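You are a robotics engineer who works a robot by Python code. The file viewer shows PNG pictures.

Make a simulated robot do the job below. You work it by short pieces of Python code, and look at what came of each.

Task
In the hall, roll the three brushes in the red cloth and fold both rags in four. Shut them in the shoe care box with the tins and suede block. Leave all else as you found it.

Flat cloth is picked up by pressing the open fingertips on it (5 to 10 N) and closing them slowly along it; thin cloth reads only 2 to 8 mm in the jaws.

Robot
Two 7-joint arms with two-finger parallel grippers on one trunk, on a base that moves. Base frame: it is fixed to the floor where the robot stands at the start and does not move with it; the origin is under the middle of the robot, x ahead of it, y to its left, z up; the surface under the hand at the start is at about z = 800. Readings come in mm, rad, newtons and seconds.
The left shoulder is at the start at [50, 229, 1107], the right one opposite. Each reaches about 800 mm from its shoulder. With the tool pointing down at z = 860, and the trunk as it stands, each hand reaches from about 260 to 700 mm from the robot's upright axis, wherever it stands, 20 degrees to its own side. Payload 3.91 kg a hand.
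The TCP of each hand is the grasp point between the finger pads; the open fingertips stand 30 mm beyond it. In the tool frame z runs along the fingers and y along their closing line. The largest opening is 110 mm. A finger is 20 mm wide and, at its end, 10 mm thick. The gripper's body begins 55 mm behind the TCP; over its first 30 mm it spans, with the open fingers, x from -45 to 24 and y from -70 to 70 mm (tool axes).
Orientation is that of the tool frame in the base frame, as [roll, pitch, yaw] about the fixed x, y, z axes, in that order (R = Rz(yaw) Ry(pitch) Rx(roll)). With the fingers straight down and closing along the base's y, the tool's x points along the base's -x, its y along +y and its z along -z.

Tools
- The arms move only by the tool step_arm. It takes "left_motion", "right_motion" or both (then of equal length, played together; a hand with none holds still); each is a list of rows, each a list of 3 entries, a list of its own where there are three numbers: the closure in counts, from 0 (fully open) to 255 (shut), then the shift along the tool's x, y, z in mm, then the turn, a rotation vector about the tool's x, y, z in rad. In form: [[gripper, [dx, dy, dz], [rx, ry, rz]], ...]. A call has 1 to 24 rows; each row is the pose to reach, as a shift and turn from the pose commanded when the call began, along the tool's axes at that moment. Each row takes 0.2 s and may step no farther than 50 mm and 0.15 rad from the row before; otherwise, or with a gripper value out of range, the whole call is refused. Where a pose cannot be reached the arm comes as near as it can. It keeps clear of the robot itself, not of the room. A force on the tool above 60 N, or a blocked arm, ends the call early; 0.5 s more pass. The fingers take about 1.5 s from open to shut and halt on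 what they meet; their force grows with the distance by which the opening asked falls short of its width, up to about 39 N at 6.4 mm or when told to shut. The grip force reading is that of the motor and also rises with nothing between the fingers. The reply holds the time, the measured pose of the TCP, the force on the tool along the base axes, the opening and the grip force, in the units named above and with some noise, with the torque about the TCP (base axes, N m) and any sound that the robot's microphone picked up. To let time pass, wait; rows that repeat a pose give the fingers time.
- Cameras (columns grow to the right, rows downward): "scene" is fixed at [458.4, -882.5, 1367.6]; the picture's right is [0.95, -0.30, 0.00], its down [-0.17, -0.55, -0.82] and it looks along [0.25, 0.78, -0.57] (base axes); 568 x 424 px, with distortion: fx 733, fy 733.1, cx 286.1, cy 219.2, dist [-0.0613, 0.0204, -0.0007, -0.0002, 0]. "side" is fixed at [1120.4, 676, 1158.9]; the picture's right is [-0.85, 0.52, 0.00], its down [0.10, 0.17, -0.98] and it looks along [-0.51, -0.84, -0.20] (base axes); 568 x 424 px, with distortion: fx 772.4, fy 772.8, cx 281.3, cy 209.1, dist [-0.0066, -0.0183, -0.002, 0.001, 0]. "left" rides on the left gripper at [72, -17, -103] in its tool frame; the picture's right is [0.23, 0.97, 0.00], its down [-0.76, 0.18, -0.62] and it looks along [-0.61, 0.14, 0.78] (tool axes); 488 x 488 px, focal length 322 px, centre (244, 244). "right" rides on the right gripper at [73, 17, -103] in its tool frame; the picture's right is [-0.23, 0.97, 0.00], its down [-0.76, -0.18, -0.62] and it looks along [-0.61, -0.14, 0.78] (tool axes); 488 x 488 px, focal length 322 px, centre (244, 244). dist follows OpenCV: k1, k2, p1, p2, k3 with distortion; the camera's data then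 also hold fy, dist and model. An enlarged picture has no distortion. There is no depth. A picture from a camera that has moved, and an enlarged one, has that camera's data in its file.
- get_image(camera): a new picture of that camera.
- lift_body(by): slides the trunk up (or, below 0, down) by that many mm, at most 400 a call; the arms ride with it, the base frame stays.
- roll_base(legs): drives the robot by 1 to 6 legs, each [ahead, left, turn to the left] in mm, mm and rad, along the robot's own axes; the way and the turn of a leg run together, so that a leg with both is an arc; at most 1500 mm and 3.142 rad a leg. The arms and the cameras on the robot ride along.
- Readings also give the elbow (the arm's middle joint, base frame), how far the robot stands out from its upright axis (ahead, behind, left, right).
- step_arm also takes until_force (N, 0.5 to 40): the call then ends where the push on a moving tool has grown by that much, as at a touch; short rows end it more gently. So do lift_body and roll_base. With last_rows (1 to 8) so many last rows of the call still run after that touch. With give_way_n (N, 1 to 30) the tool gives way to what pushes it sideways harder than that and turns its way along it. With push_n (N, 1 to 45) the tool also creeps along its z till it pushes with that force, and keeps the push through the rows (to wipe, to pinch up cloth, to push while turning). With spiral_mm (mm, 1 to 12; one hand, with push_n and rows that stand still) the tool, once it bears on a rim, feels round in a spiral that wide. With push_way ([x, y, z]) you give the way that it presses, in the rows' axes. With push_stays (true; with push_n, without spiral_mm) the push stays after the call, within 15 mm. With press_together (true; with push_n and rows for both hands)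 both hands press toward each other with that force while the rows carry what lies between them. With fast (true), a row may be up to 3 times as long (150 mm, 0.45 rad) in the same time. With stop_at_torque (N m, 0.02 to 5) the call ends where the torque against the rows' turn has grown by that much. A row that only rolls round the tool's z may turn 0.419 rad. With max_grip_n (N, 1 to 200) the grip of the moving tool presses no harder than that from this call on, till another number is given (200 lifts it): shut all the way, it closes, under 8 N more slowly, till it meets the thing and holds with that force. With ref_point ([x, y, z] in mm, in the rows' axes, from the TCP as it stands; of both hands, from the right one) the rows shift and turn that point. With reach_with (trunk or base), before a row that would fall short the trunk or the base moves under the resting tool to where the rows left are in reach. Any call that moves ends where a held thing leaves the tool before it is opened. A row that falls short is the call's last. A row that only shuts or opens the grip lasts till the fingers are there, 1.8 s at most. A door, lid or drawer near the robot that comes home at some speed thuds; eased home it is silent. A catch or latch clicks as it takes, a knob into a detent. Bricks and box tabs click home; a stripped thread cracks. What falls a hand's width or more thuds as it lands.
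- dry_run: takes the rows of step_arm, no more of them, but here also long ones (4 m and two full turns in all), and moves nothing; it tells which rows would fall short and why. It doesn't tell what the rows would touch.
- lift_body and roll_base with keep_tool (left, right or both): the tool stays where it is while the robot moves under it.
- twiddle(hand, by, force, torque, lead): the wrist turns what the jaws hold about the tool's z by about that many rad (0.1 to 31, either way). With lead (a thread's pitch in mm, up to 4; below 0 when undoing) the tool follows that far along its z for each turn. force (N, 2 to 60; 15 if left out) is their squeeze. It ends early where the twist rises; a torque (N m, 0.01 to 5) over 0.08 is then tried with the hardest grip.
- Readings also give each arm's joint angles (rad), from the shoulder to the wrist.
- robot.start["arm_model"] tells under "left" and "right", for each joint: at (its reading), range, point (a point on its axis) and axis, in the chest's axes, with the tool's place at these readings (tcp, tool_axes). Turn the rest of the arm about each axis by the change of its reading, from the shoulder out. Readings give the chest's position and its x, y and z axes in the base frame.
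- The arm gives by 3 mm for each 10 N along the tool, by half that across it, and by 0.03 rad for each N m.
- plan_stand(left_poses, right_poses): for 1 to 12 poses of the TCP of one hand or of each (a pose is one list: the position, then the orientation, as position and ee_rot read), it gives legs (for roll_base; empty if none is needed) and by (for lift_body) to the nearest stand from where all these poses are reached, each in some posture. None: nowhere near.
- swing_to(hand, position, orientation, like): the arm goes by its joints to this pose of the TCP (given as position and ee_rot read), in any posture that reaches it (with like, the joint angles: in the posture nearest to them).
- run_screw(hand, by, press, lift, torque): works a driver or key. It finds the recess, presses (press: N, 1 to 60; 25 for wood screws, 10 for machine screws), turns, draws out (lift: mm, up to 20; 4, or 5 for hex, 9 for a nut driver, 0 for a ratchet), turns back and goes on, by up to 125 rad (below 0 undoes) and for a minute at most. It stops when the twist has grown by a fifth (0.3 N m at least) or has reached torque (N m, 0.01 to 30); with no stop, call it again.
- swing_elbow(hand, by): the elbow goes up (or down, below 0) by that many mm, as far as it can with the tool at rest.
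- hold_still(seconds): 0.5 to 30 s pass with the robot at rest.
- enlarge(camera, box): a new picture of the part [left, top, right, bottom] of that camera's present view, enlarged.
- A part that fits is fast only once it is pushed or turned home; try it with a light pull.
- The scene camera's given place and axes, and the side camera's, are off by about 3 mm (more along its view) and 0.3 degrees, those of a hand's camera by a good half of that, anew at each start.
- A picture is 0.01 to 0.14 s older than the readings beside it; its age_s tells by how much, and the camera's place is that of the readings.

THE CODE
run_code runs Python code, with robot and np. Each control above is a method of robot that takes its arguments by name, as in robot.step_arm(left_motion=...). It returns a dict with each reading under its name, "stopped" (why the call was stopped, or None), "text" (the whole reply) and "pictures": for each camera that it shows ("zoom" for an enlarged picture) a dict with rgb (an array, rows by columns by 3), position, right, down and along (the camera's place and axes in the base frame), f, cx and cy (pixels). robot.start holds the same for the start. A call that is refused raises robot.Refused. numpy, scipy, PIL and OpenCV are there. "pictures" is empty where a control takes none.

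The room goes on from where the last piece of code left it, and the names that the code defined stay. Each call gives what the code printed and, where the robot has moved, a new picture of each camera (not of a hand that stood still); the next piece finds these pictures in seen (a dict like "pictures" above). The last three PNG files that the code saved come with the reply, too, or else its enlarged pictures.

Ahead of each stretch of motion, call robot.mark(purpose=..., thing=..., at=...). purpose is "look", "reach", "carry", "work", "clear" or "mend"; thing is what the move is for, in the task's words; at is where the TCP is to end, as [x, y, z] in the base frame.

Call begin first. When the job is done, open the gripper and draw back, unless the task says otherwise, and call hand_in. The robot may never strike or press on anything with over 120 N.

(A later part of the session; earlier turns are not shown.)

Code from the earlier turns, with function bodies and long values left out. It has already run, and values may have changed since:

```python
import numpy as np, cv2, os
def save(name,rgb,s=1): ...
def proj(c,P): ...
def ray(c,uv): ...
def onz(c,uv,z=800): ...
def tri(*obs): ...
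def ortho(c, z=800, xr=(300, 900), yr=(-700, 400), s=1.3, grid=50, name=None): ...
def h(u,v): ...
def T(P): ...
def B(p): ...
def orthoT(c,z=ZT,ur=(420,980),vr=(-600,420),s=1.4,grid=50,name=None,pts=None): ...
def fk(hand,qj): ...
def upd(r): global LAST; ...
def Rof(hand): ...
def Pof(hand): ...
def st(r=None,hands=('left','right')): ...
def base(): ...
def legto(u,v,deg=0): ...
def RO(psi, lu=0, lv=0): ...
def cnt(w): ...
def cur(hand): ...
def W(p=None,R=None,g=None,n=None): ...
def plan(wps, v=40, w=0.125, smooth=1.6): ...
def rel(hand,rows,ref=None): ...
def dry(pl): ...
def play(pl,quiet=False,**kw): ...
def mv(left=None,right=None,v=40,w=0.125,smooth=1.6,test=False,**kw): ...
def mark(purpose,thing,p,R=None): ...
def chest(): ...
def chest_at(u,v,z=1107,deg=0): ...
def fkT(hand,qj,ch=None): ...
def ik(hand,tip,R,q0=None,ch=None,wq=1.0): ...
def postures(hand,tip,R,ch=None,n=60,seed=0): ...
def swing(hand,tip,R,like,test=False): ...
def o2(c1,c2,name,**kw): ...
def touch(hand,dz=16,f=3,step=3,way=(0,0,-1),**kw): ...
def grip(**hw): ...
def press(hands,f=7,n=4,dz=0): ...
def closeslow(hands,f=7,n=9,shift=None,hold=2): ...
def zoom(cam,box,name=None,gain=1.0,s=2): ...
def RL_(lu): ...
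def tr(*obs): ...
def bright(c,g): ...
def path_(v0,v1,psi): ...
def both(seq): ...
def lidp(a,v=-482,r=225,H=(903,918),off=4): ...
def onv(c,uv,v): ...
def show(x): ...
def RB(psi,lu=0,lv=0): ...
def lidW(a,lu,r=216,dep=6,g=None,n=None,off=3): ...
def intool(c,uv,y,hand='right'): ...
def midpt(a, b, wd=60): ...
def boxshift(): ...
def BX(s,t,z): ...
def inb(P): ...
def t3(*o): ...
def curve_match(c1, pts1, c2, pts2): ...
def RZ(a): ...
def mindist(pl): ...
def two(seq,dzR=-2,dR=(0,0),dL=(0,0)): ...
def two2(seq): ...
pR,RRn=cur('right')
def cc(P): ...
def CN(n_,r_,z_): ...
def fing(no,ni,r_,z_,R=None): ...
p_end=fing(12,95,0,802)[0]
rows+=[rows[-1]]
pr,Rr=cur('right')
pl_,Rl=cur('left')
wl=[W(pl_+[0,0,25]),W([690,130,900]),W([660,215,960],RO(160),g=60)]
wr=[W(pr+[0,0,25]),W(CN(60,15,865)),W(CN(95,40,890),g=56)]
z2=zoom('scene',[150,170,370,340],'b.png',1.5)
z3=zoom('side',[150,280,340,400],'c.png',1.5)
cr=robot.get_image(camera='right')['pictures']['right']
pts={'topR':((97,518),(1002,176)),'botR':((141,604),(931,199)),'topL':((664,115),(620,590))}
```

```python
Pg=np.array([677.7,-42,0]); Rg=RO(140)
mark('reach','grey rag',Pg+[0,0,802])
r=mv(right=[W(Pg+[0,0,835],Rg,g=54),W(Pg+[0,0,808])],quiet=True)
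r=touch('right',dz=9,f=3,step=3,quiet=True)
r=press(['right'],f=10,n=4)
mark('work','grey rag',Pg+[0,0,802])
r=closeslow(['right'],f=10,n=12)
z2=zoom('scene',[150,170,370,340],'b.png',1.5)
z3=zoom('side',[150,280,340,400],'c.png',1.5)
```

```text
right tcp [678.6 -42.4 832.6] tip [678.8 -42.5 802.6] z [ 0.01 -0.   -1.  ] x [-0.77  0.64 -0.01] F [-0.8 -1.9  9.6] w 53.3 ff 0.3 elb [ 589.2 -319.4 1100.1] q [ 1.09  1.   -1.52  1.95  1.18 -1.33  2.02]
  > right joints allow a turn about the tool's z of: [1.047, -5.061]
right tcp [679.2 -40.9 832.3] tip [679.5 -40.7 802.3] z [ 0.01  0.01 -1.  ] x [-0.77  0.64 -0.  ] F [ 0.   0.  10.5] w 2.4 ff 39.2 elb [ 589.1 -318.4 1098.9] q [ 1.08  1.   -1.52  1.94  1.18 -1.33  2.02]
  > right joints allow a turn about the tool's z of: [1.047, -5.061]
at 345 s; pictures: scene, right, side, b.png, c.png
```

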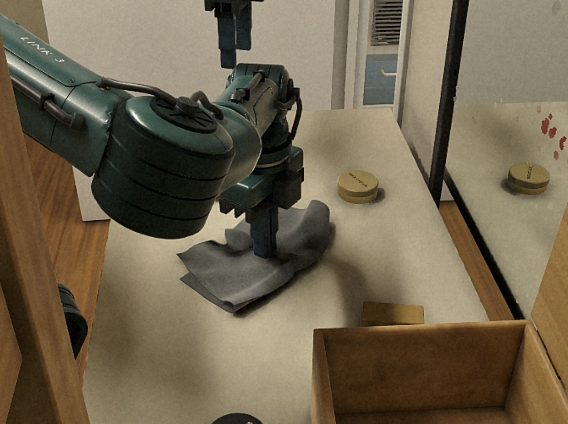

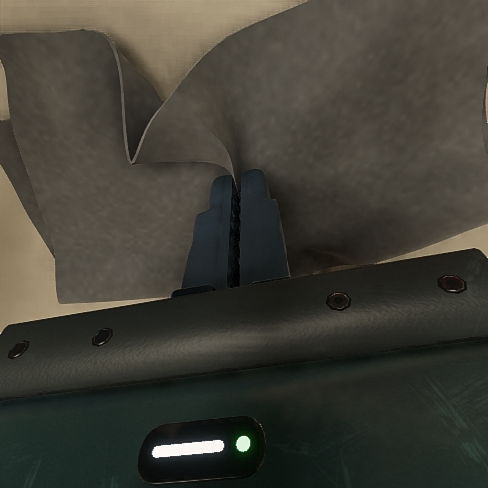

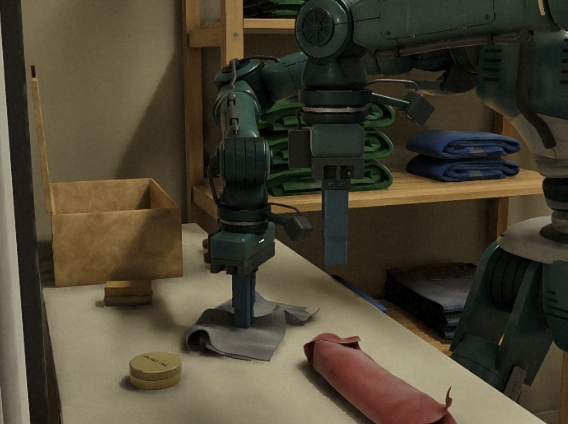

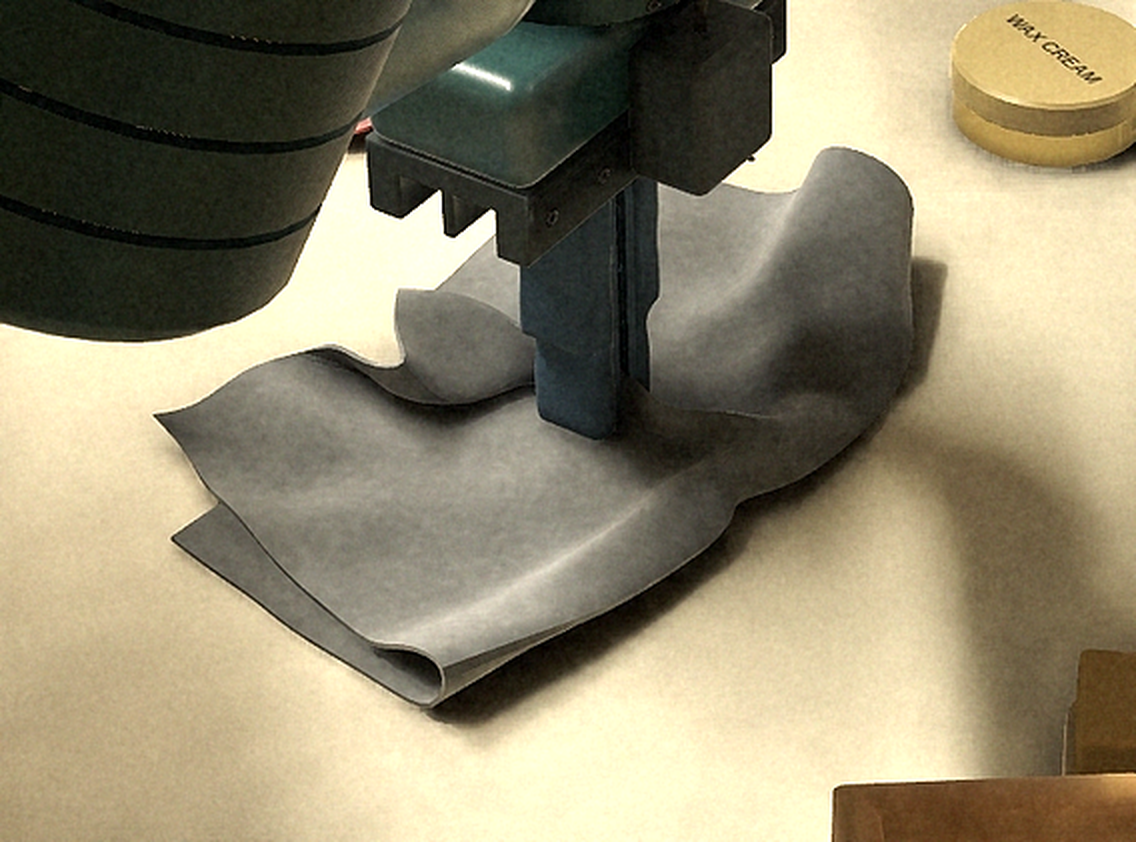

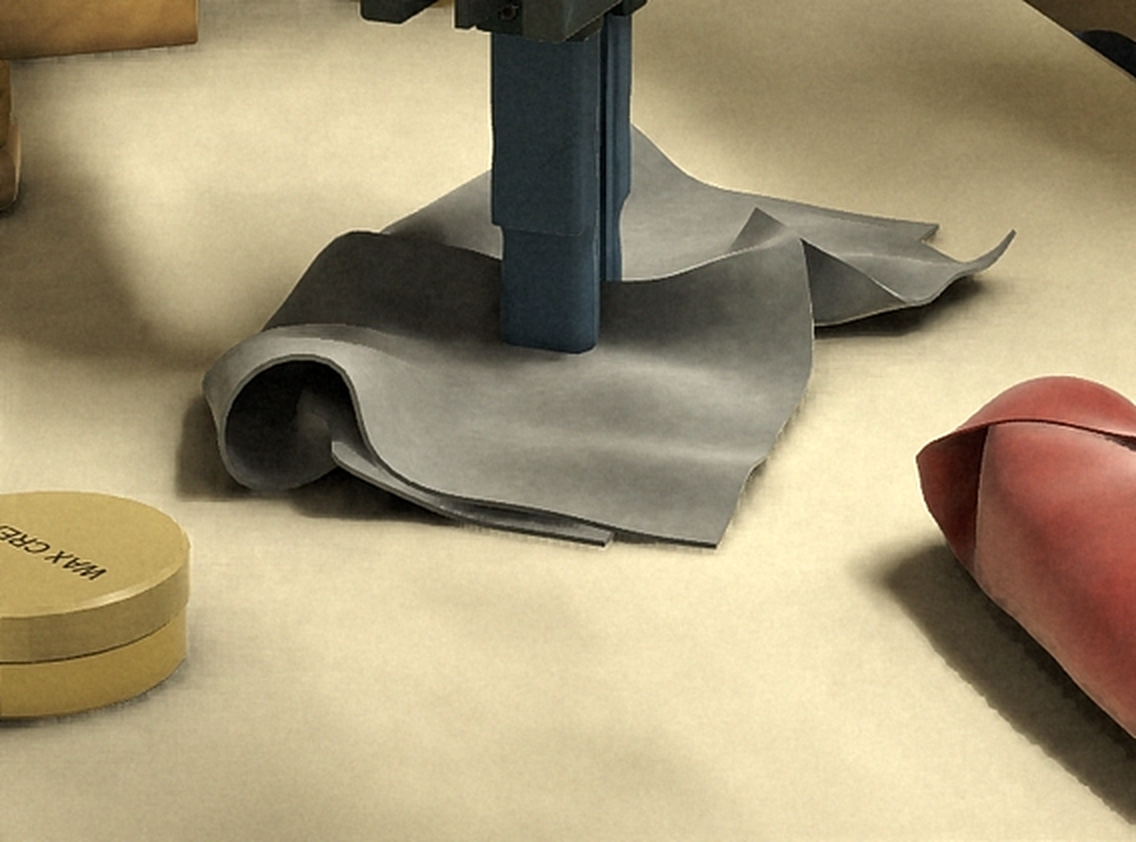

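```python
print([robot.get_image(camera='right').get('right_grip_width') for i in range(5)])
def nr(P): 
    P=np.asarray(P); return np.array([P[0]*.643+P[1]*.766,P[0]*.766-P[1]*.643,P[2]]).round(1)
for name,a,b in [('topR0',(97,518),(1002,176)),('botR0',(141,604),(931,199)),('topR1',(155,413),(1014,231)),('botR1',(172,540),(937,224))]:
    P,e=t3((z2,h(*a)),(z3,h(*b))); print(name,nr(P),e)
for name,b in [('topL0',(620,590)),('botL0',(510,575)),('topL1',(717,546)),('botL1',(610,543))]:
    print(name,nr(T(onz(z3,h(*b),803))))
z1=zoom('right',[60,20,300,260],'a.png',1.6)
z4=zoom('scene',[210,205,310,285],'b.png',1.6)
z5=zoom('side',[230,300,330,370],'c.png',1.6)
```

```text
[None, None, None, None, None]
topR0 [292.3 478.9 815.6] [0.6 0.6]
botR0 [283.6 499.6 804.8] [0.5 0.5]
topR1 [331.  463.4 816. ] [0.5 0.5]
botR1 [304.5 491.  806.1] [0.5 0.5]
topL0 [525.5 480.5 803. ]
botL0 [526.1 503.4 803. ]
topL1 [498.5 471.  803. ]
botL1 [504.6 491.4 803. ]
at 345 s; pictures: a.png, b.png, c.png
```

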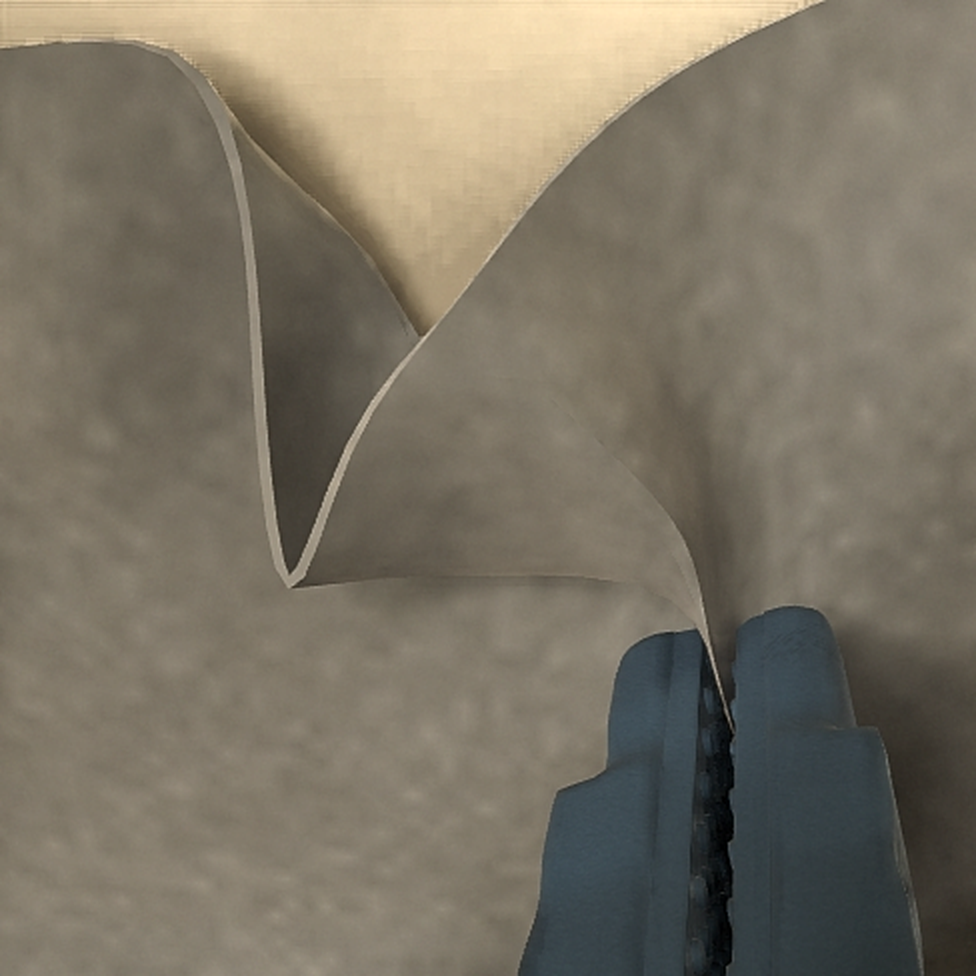

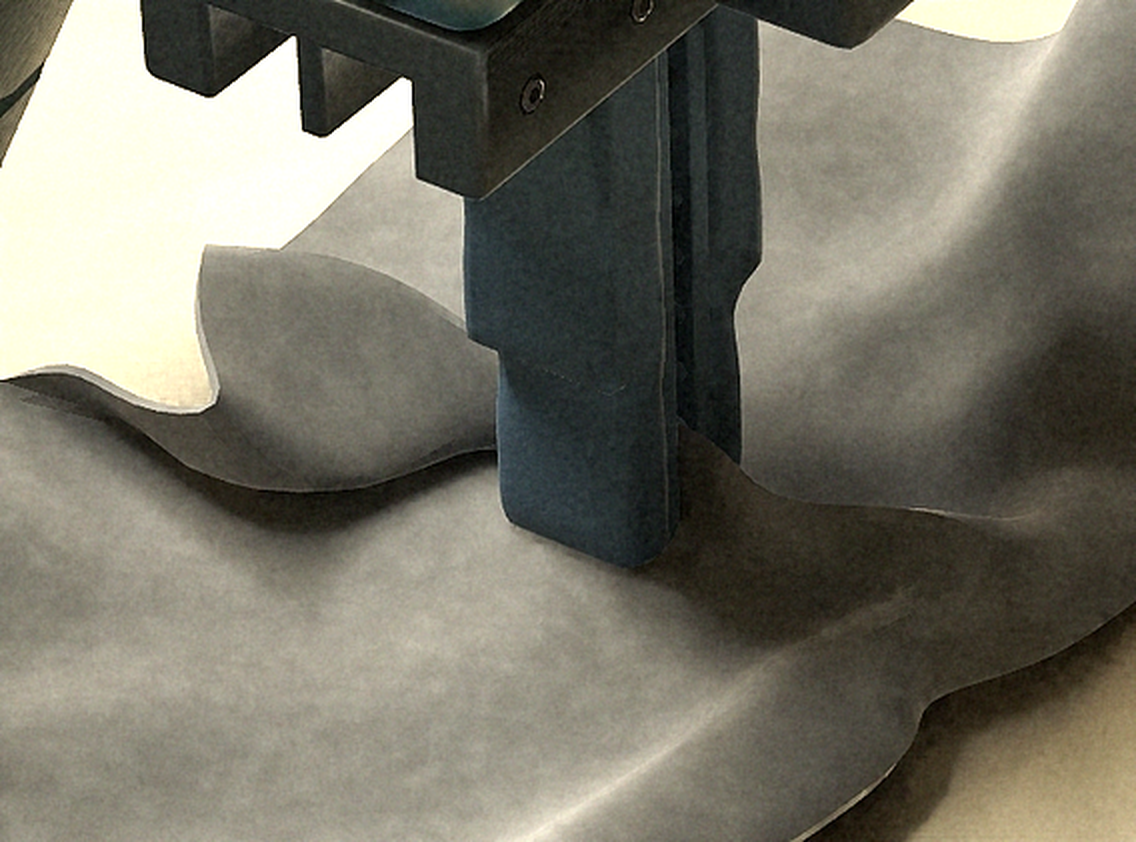

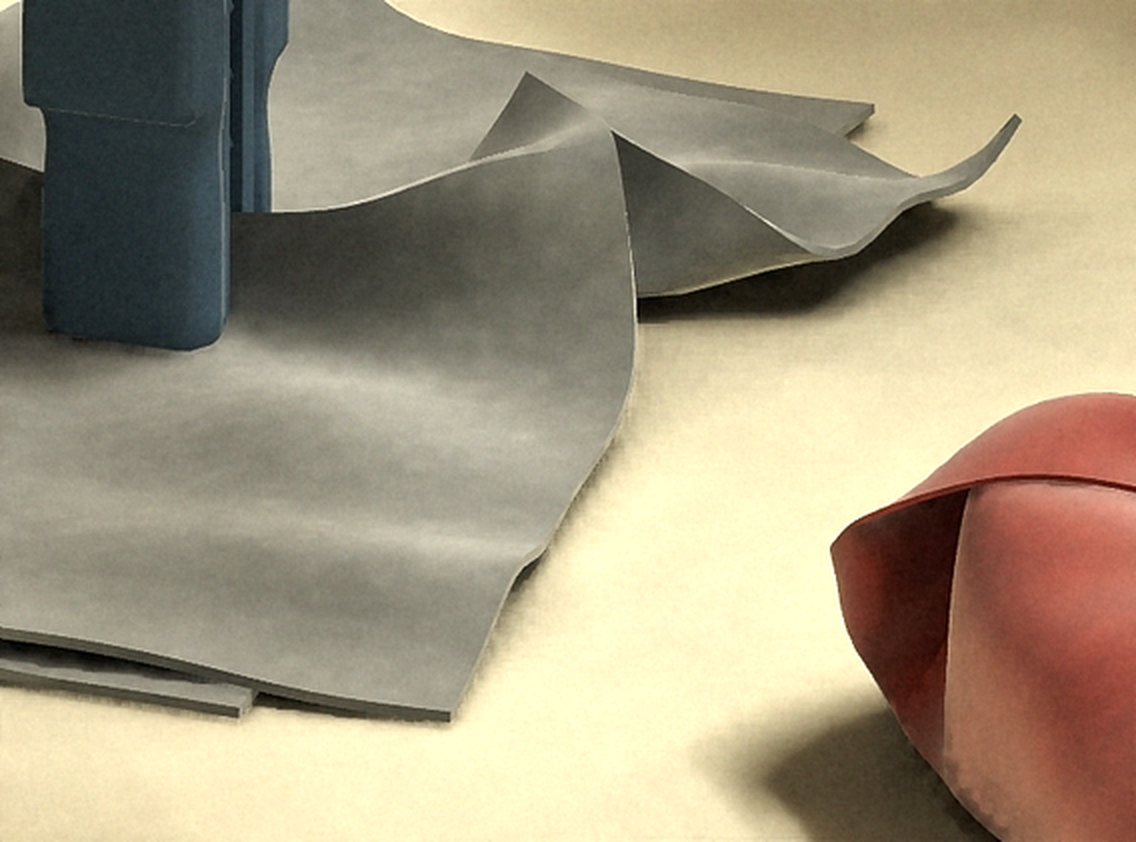

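```python
p,R=cur('right')
mark('work','grey rag',[p[0],p[1],945])
r=mv(right=[W([p[0],p[1],850])],v=14)
z2=zoom('scene',[150,150,370,320],'b.png',1.5)
z3=zoom('side',[150,260,340,400],'c.png',1.5)
z1=zoom('right',[0,0,330,330],'a.png',1.6)
```

```text
right tcp [678.5 -42.2 875.7] tip [678.7 -42.1 845.7] z [ 0.01  0.   -1.  ] x [-0.77  0.64 -0.  ] F [ 0.6  0.1 -0.2] w 2.4 ff 39.0 elb [ 588.6 -325.7 1114.1] q [ 1.14  1.04 -1.46  2.02  1.26 -1.42  2.03]
  > right joints allow a turn about the tool's z of: [1.047, -5.061]
at 346 s; pictures: scene, right, side, b.png, c.png, a.png
```

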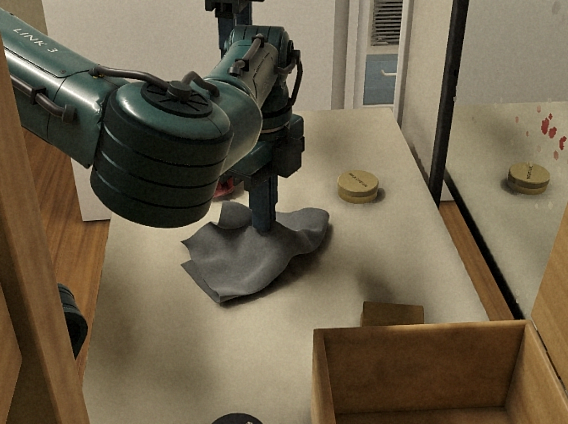

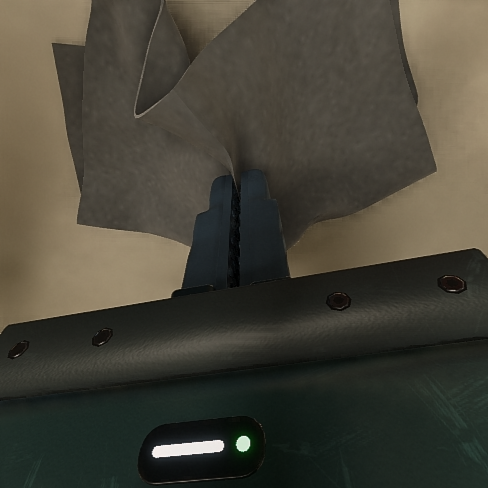

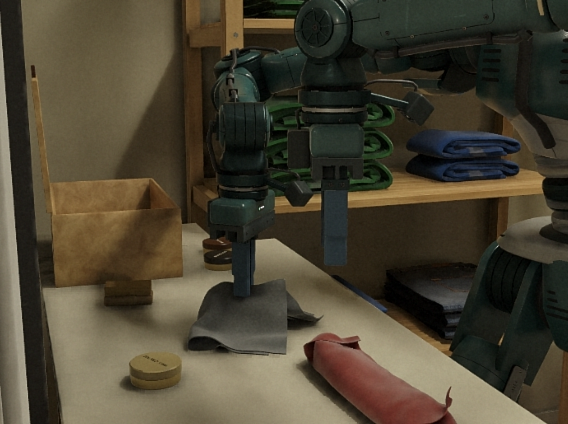

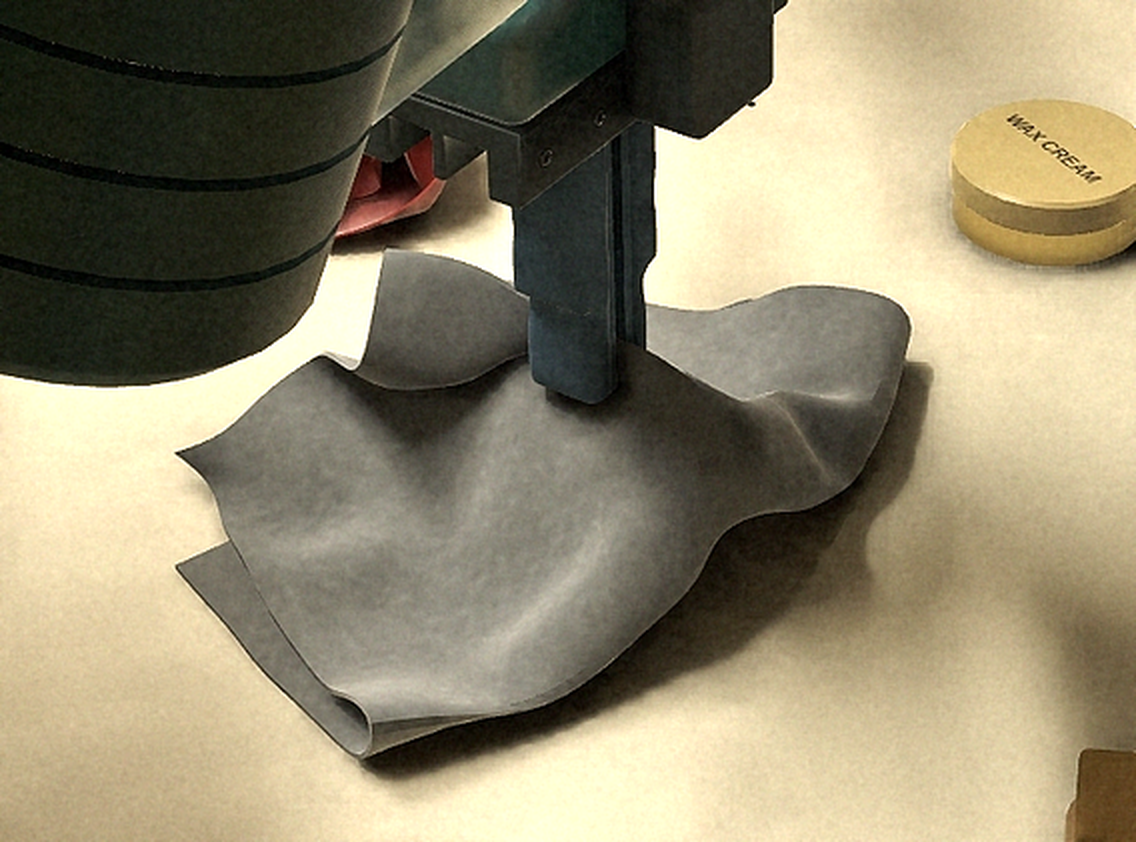

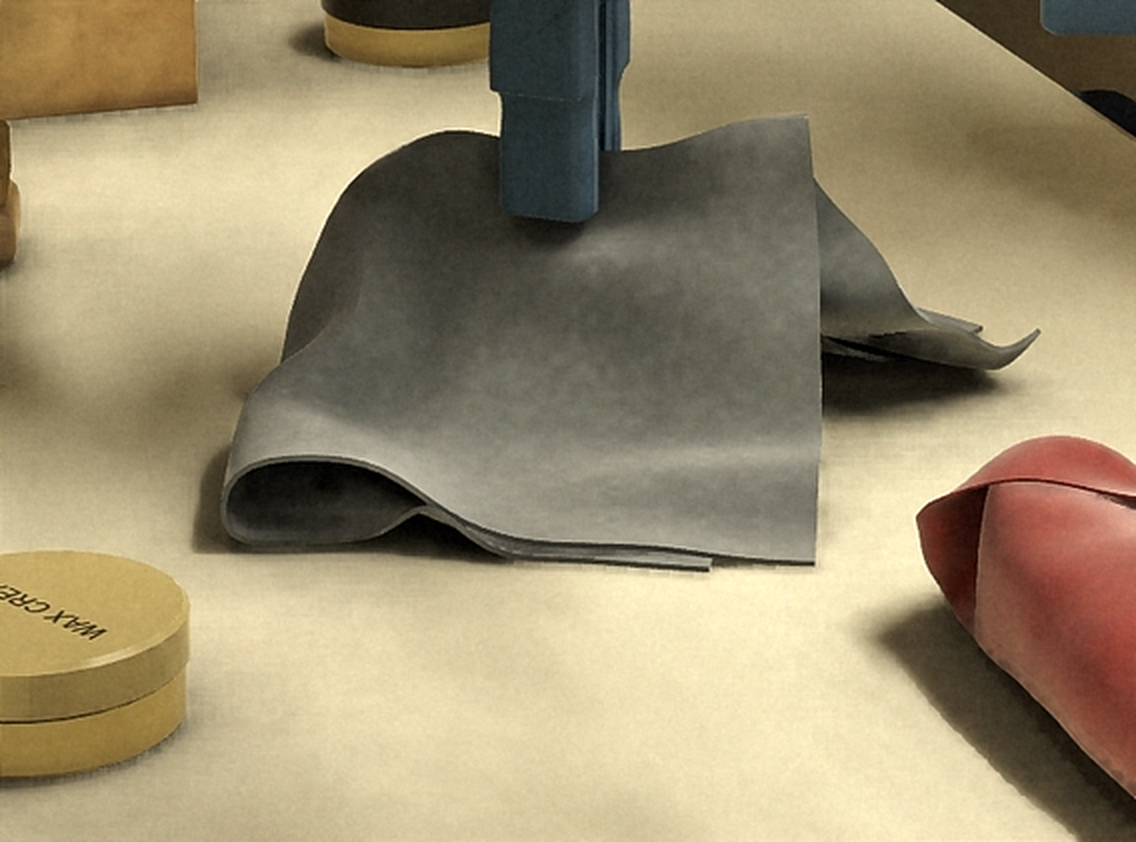

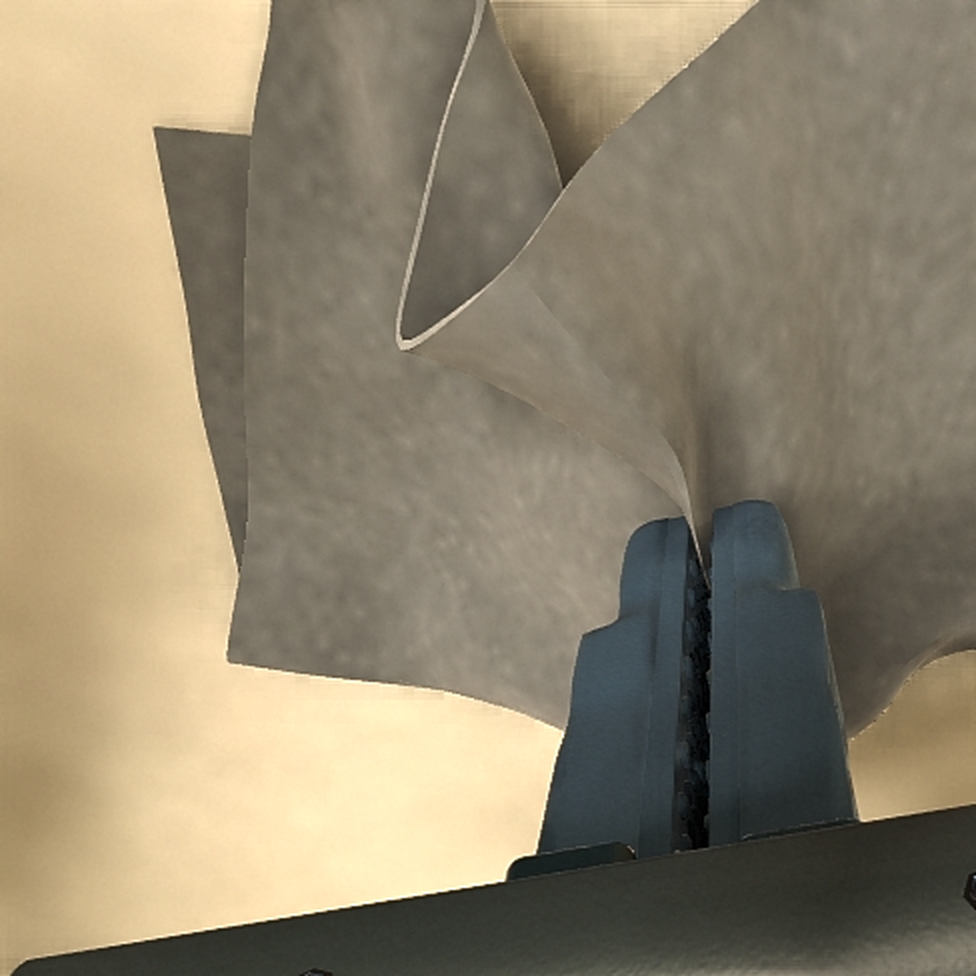

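```python
z5=zoom('side',[270,290,335,340],'c.png',2.0)
z1=zoom('right',[100,0,280,150],'a.png',2.0)
z6=zoom('left',[0,60,200,260],'b.png',1.6)
for name,a,b in [('topR2',(176,452),(1040,331)),('botR2',(176,566),(982,327))]:
    P,e=t3((z2,h(*a)),(z3,h(*b))); print(name,nr(P),e)
for name,b in [('topL2',(814,564)),('botL2',(710,570))]:
    print(name,nr(T(onz(z3,h(*b),803))))
```

```text
topR2 [353.9 450.2 815.1] [0.8 0.8]
botR2 [327.6 472.1 805. ] [0.5 0.5]
topL2 [471.5 460.4 803. ]
botL2 [481.9 479.  803. ]
at 346 s; pictures: c.png, a.png, b.png
```

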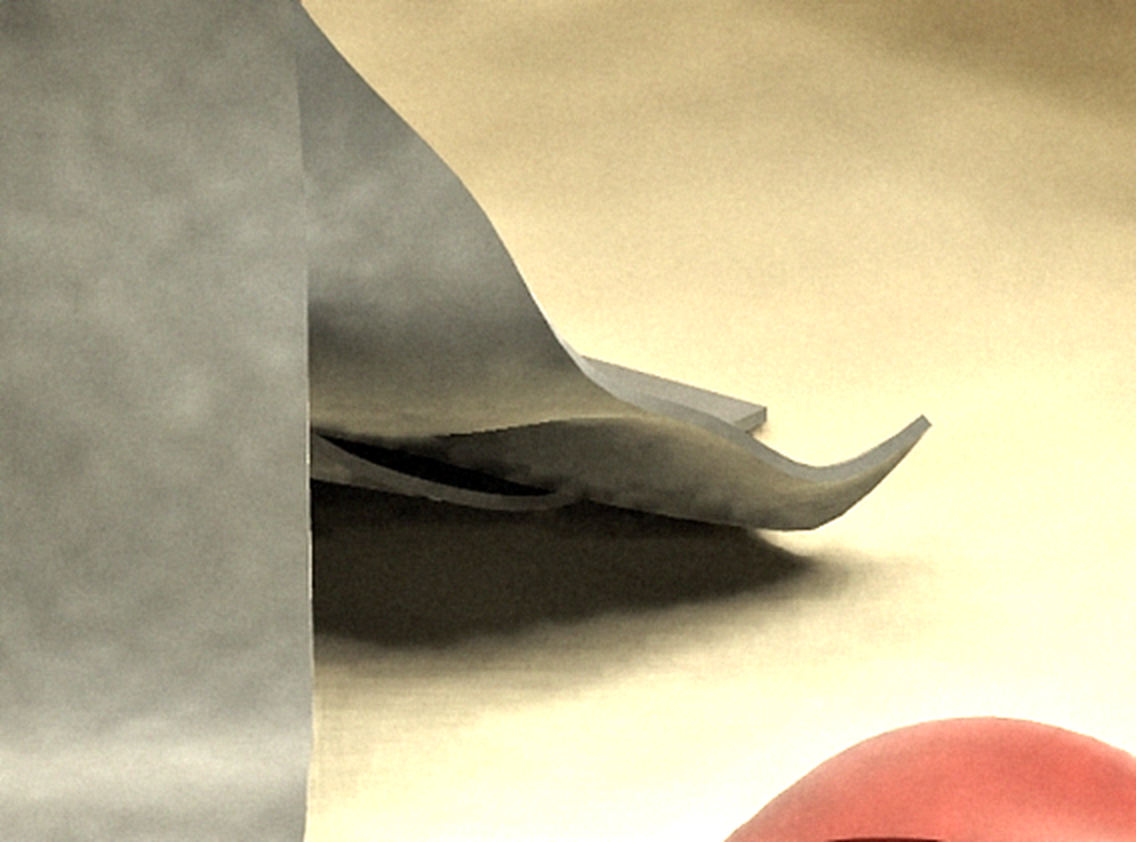

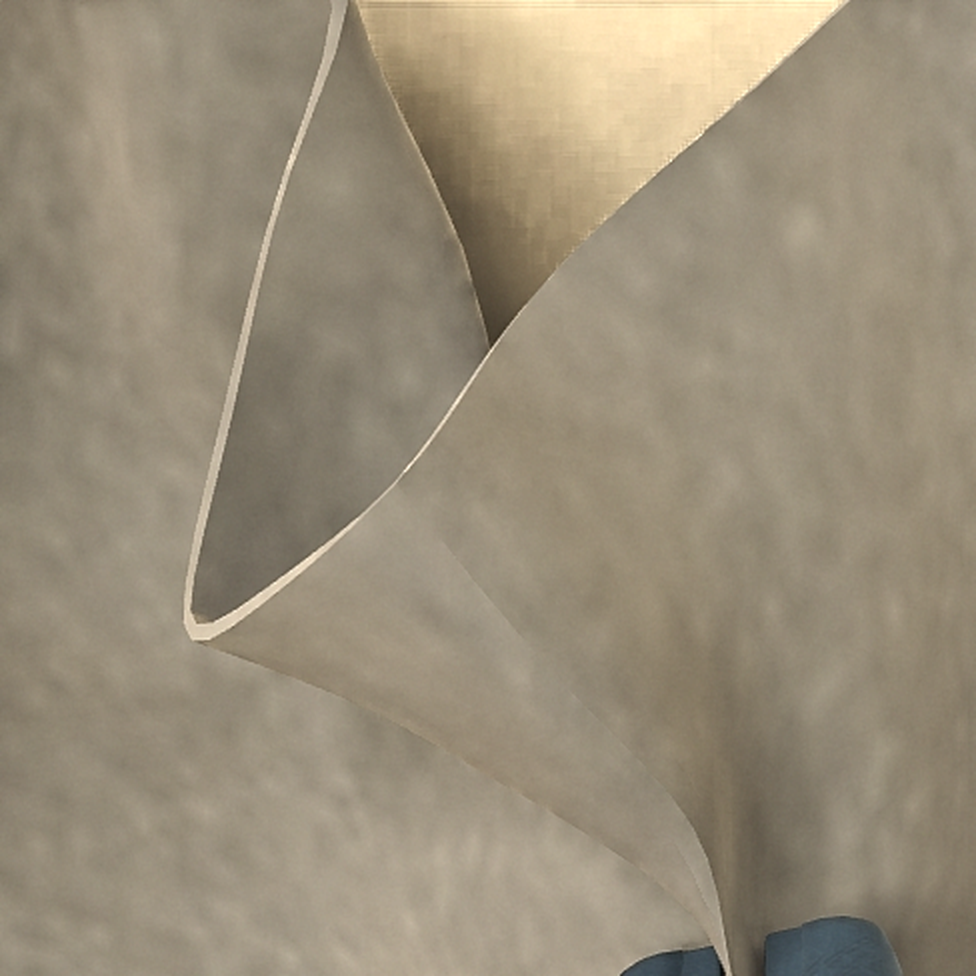

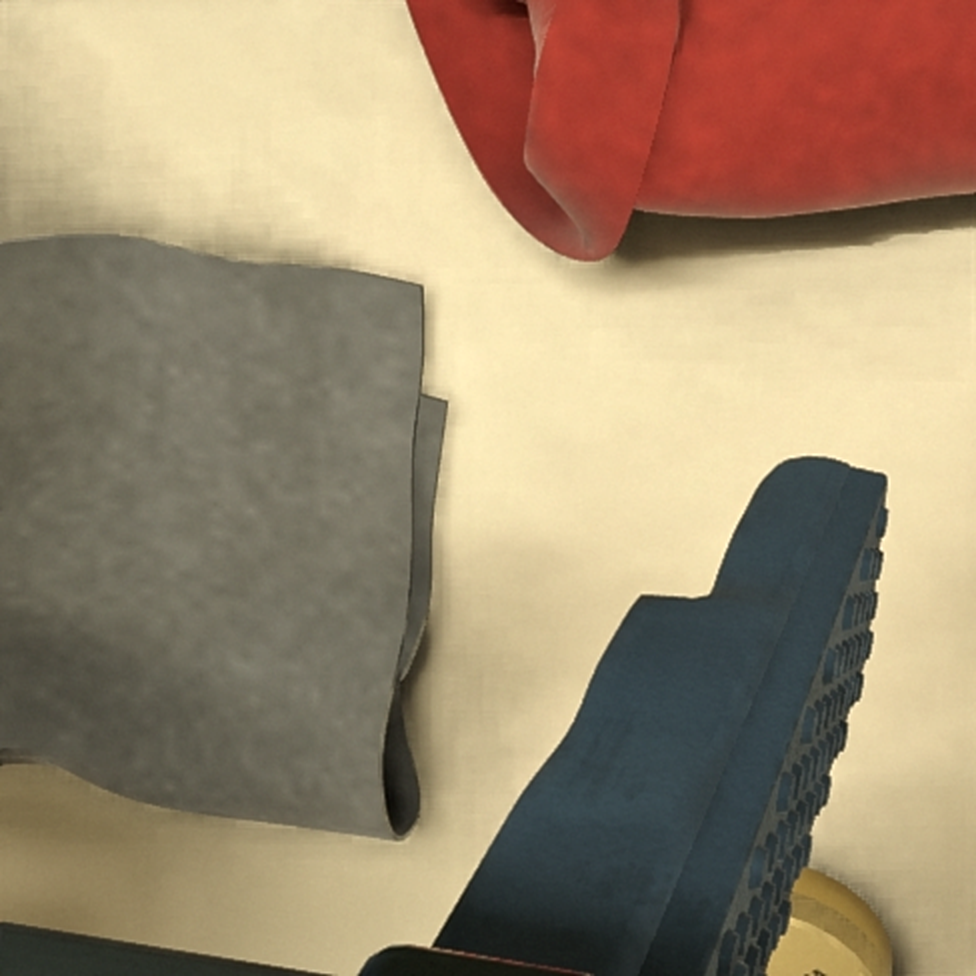

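```python
p,R=cur('right')
r=mv(right=[W([p[0]-3,p[1]+2,895])],v=14)
z2=zoom('scene',[150,130,370,300],'b.png',1.5)
z3=zoom('side',[150,240,350,390],'c.png',1.5)
z1=zoom('right',[60,0,400,340],'a.png',1.6)
```

```text
right tcp [675.8 -40.1 925.4] tip [676.  -40.  895.4] z [ 0.01  0.   -1.  ] x [-0.77  0.64 -0.  ] F [ 0.1  0.1 -0.4] w 2.4 ff 39.2 elb [ 590.1 -328.4 1130.1] q [ 1.22  1.06 -1.4   2.08  1.35 -1.53  2.05]
  > right joints allow a turn about the tool's z of: [0.873, -5.061]
at 348 s; pictures: scene, right, side, b.png, c.png, a.png
```

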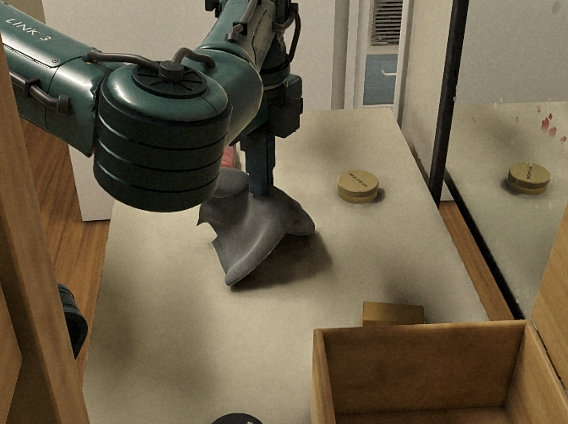

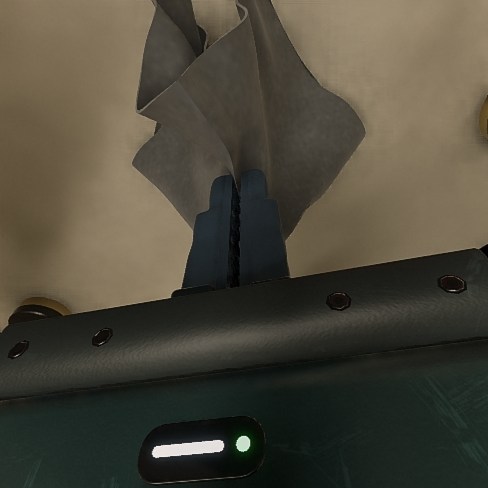

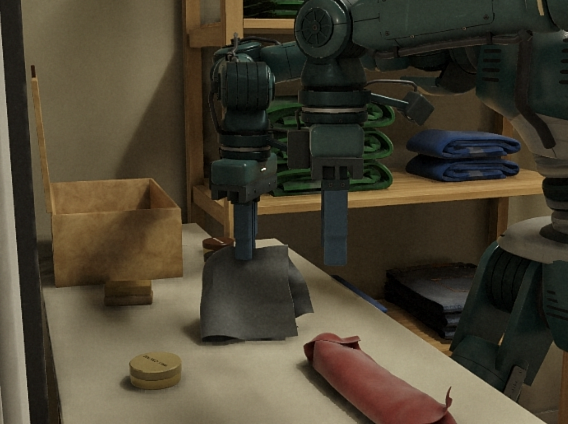

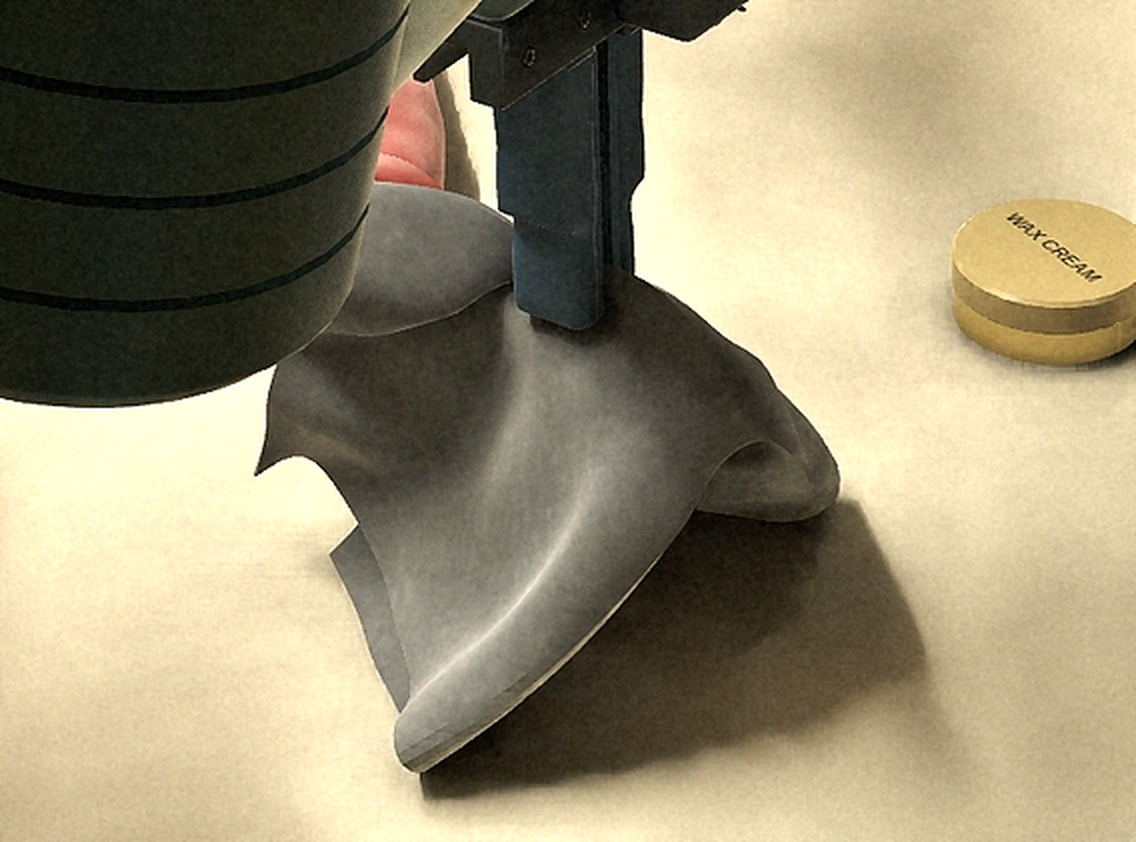

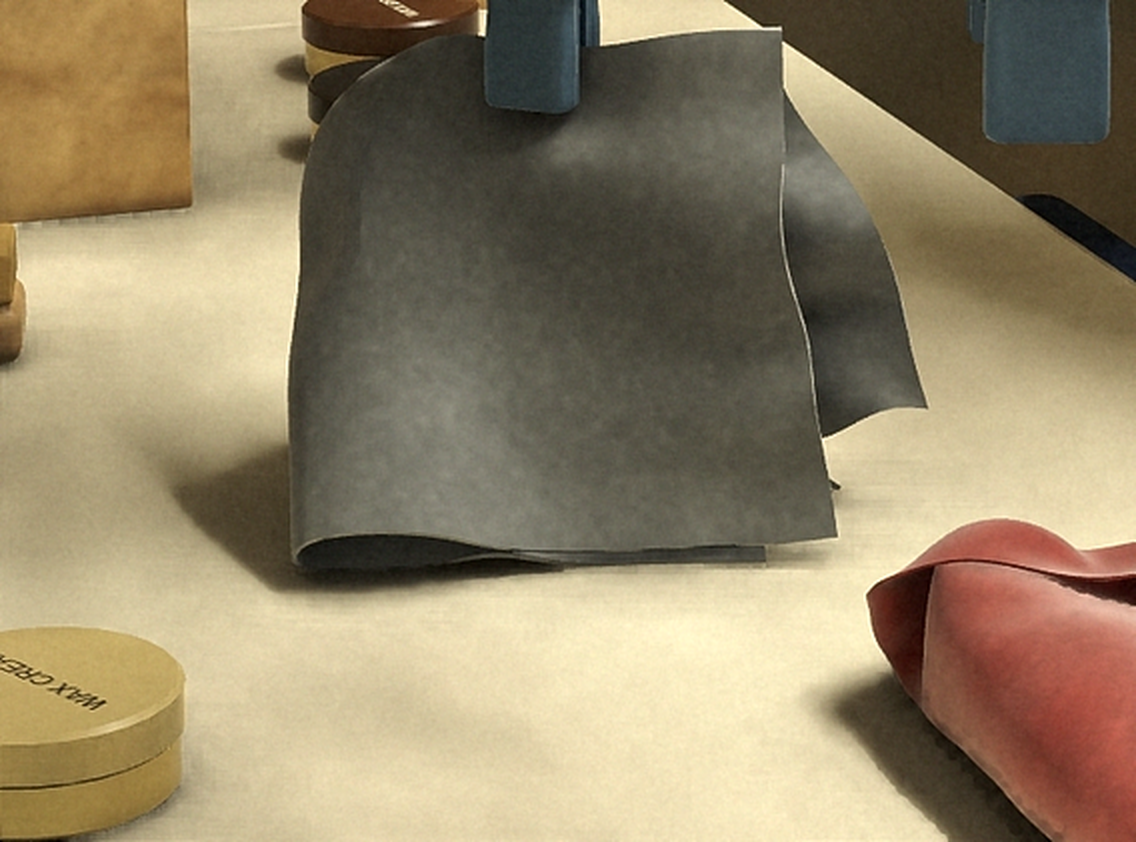

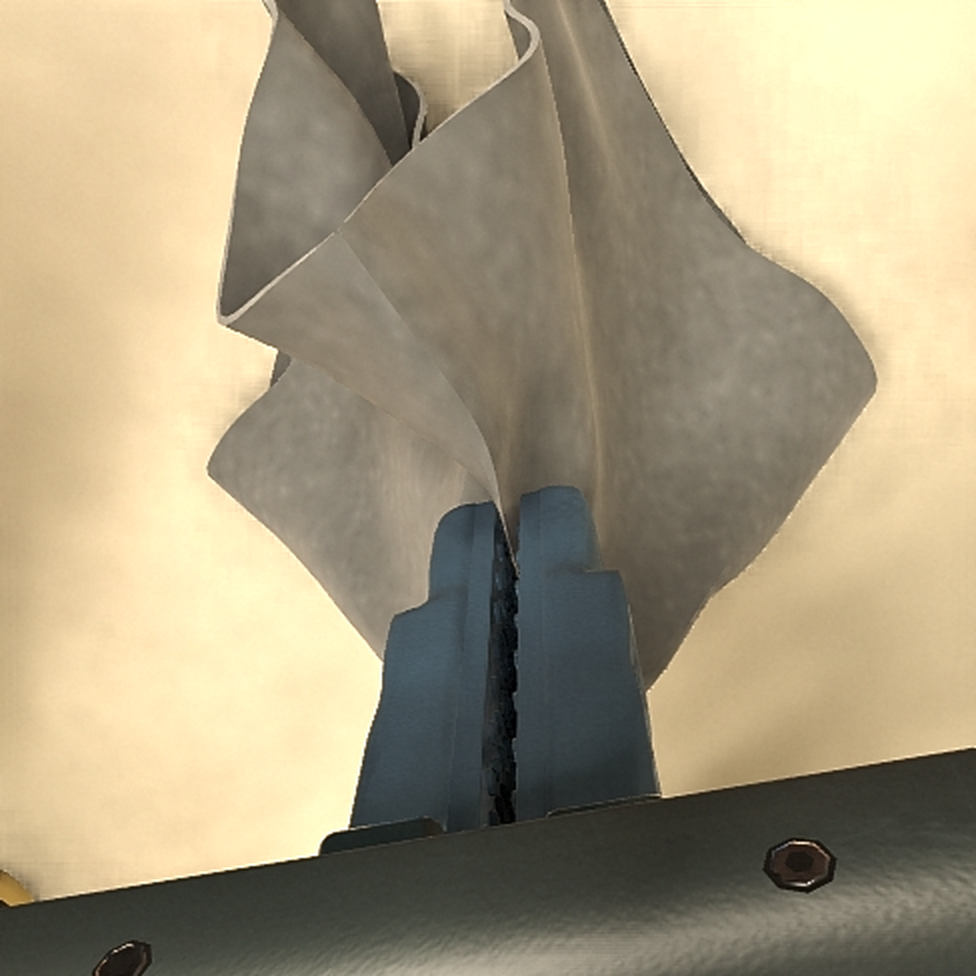

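```python
p,R=cur('right')
r=mv(right=[W([p[0],p[1],930])],v=14)
z2=zoom('scene',[150,130,370,300],'b.png',1.5)
z3=zoom('side',[150,210,350,360],'c.png',1.5)
z1=zoom('right',[60,0,400,340],'a.png',1.6)
```

```text
right tcp [675.6 -39.9 959.7] tip [675.7 -39.8 929.7] z [ 0.01  0.   -1.  ] x [-0.77  0.64 -0.  ] F [ 0.1  0.4 -0.4] w 2.4 ff 39.4 elb [ 592.4 -329.9 1144.1] q [ 1.3   1.07 -1.38  2.1   1.43 -1.59  2.05]
  > right joints allow a turn about the tool's z of: [0.873, -5.061]
at 351 s; pictures: scene, right, side, b.png, c.png, a.png
```

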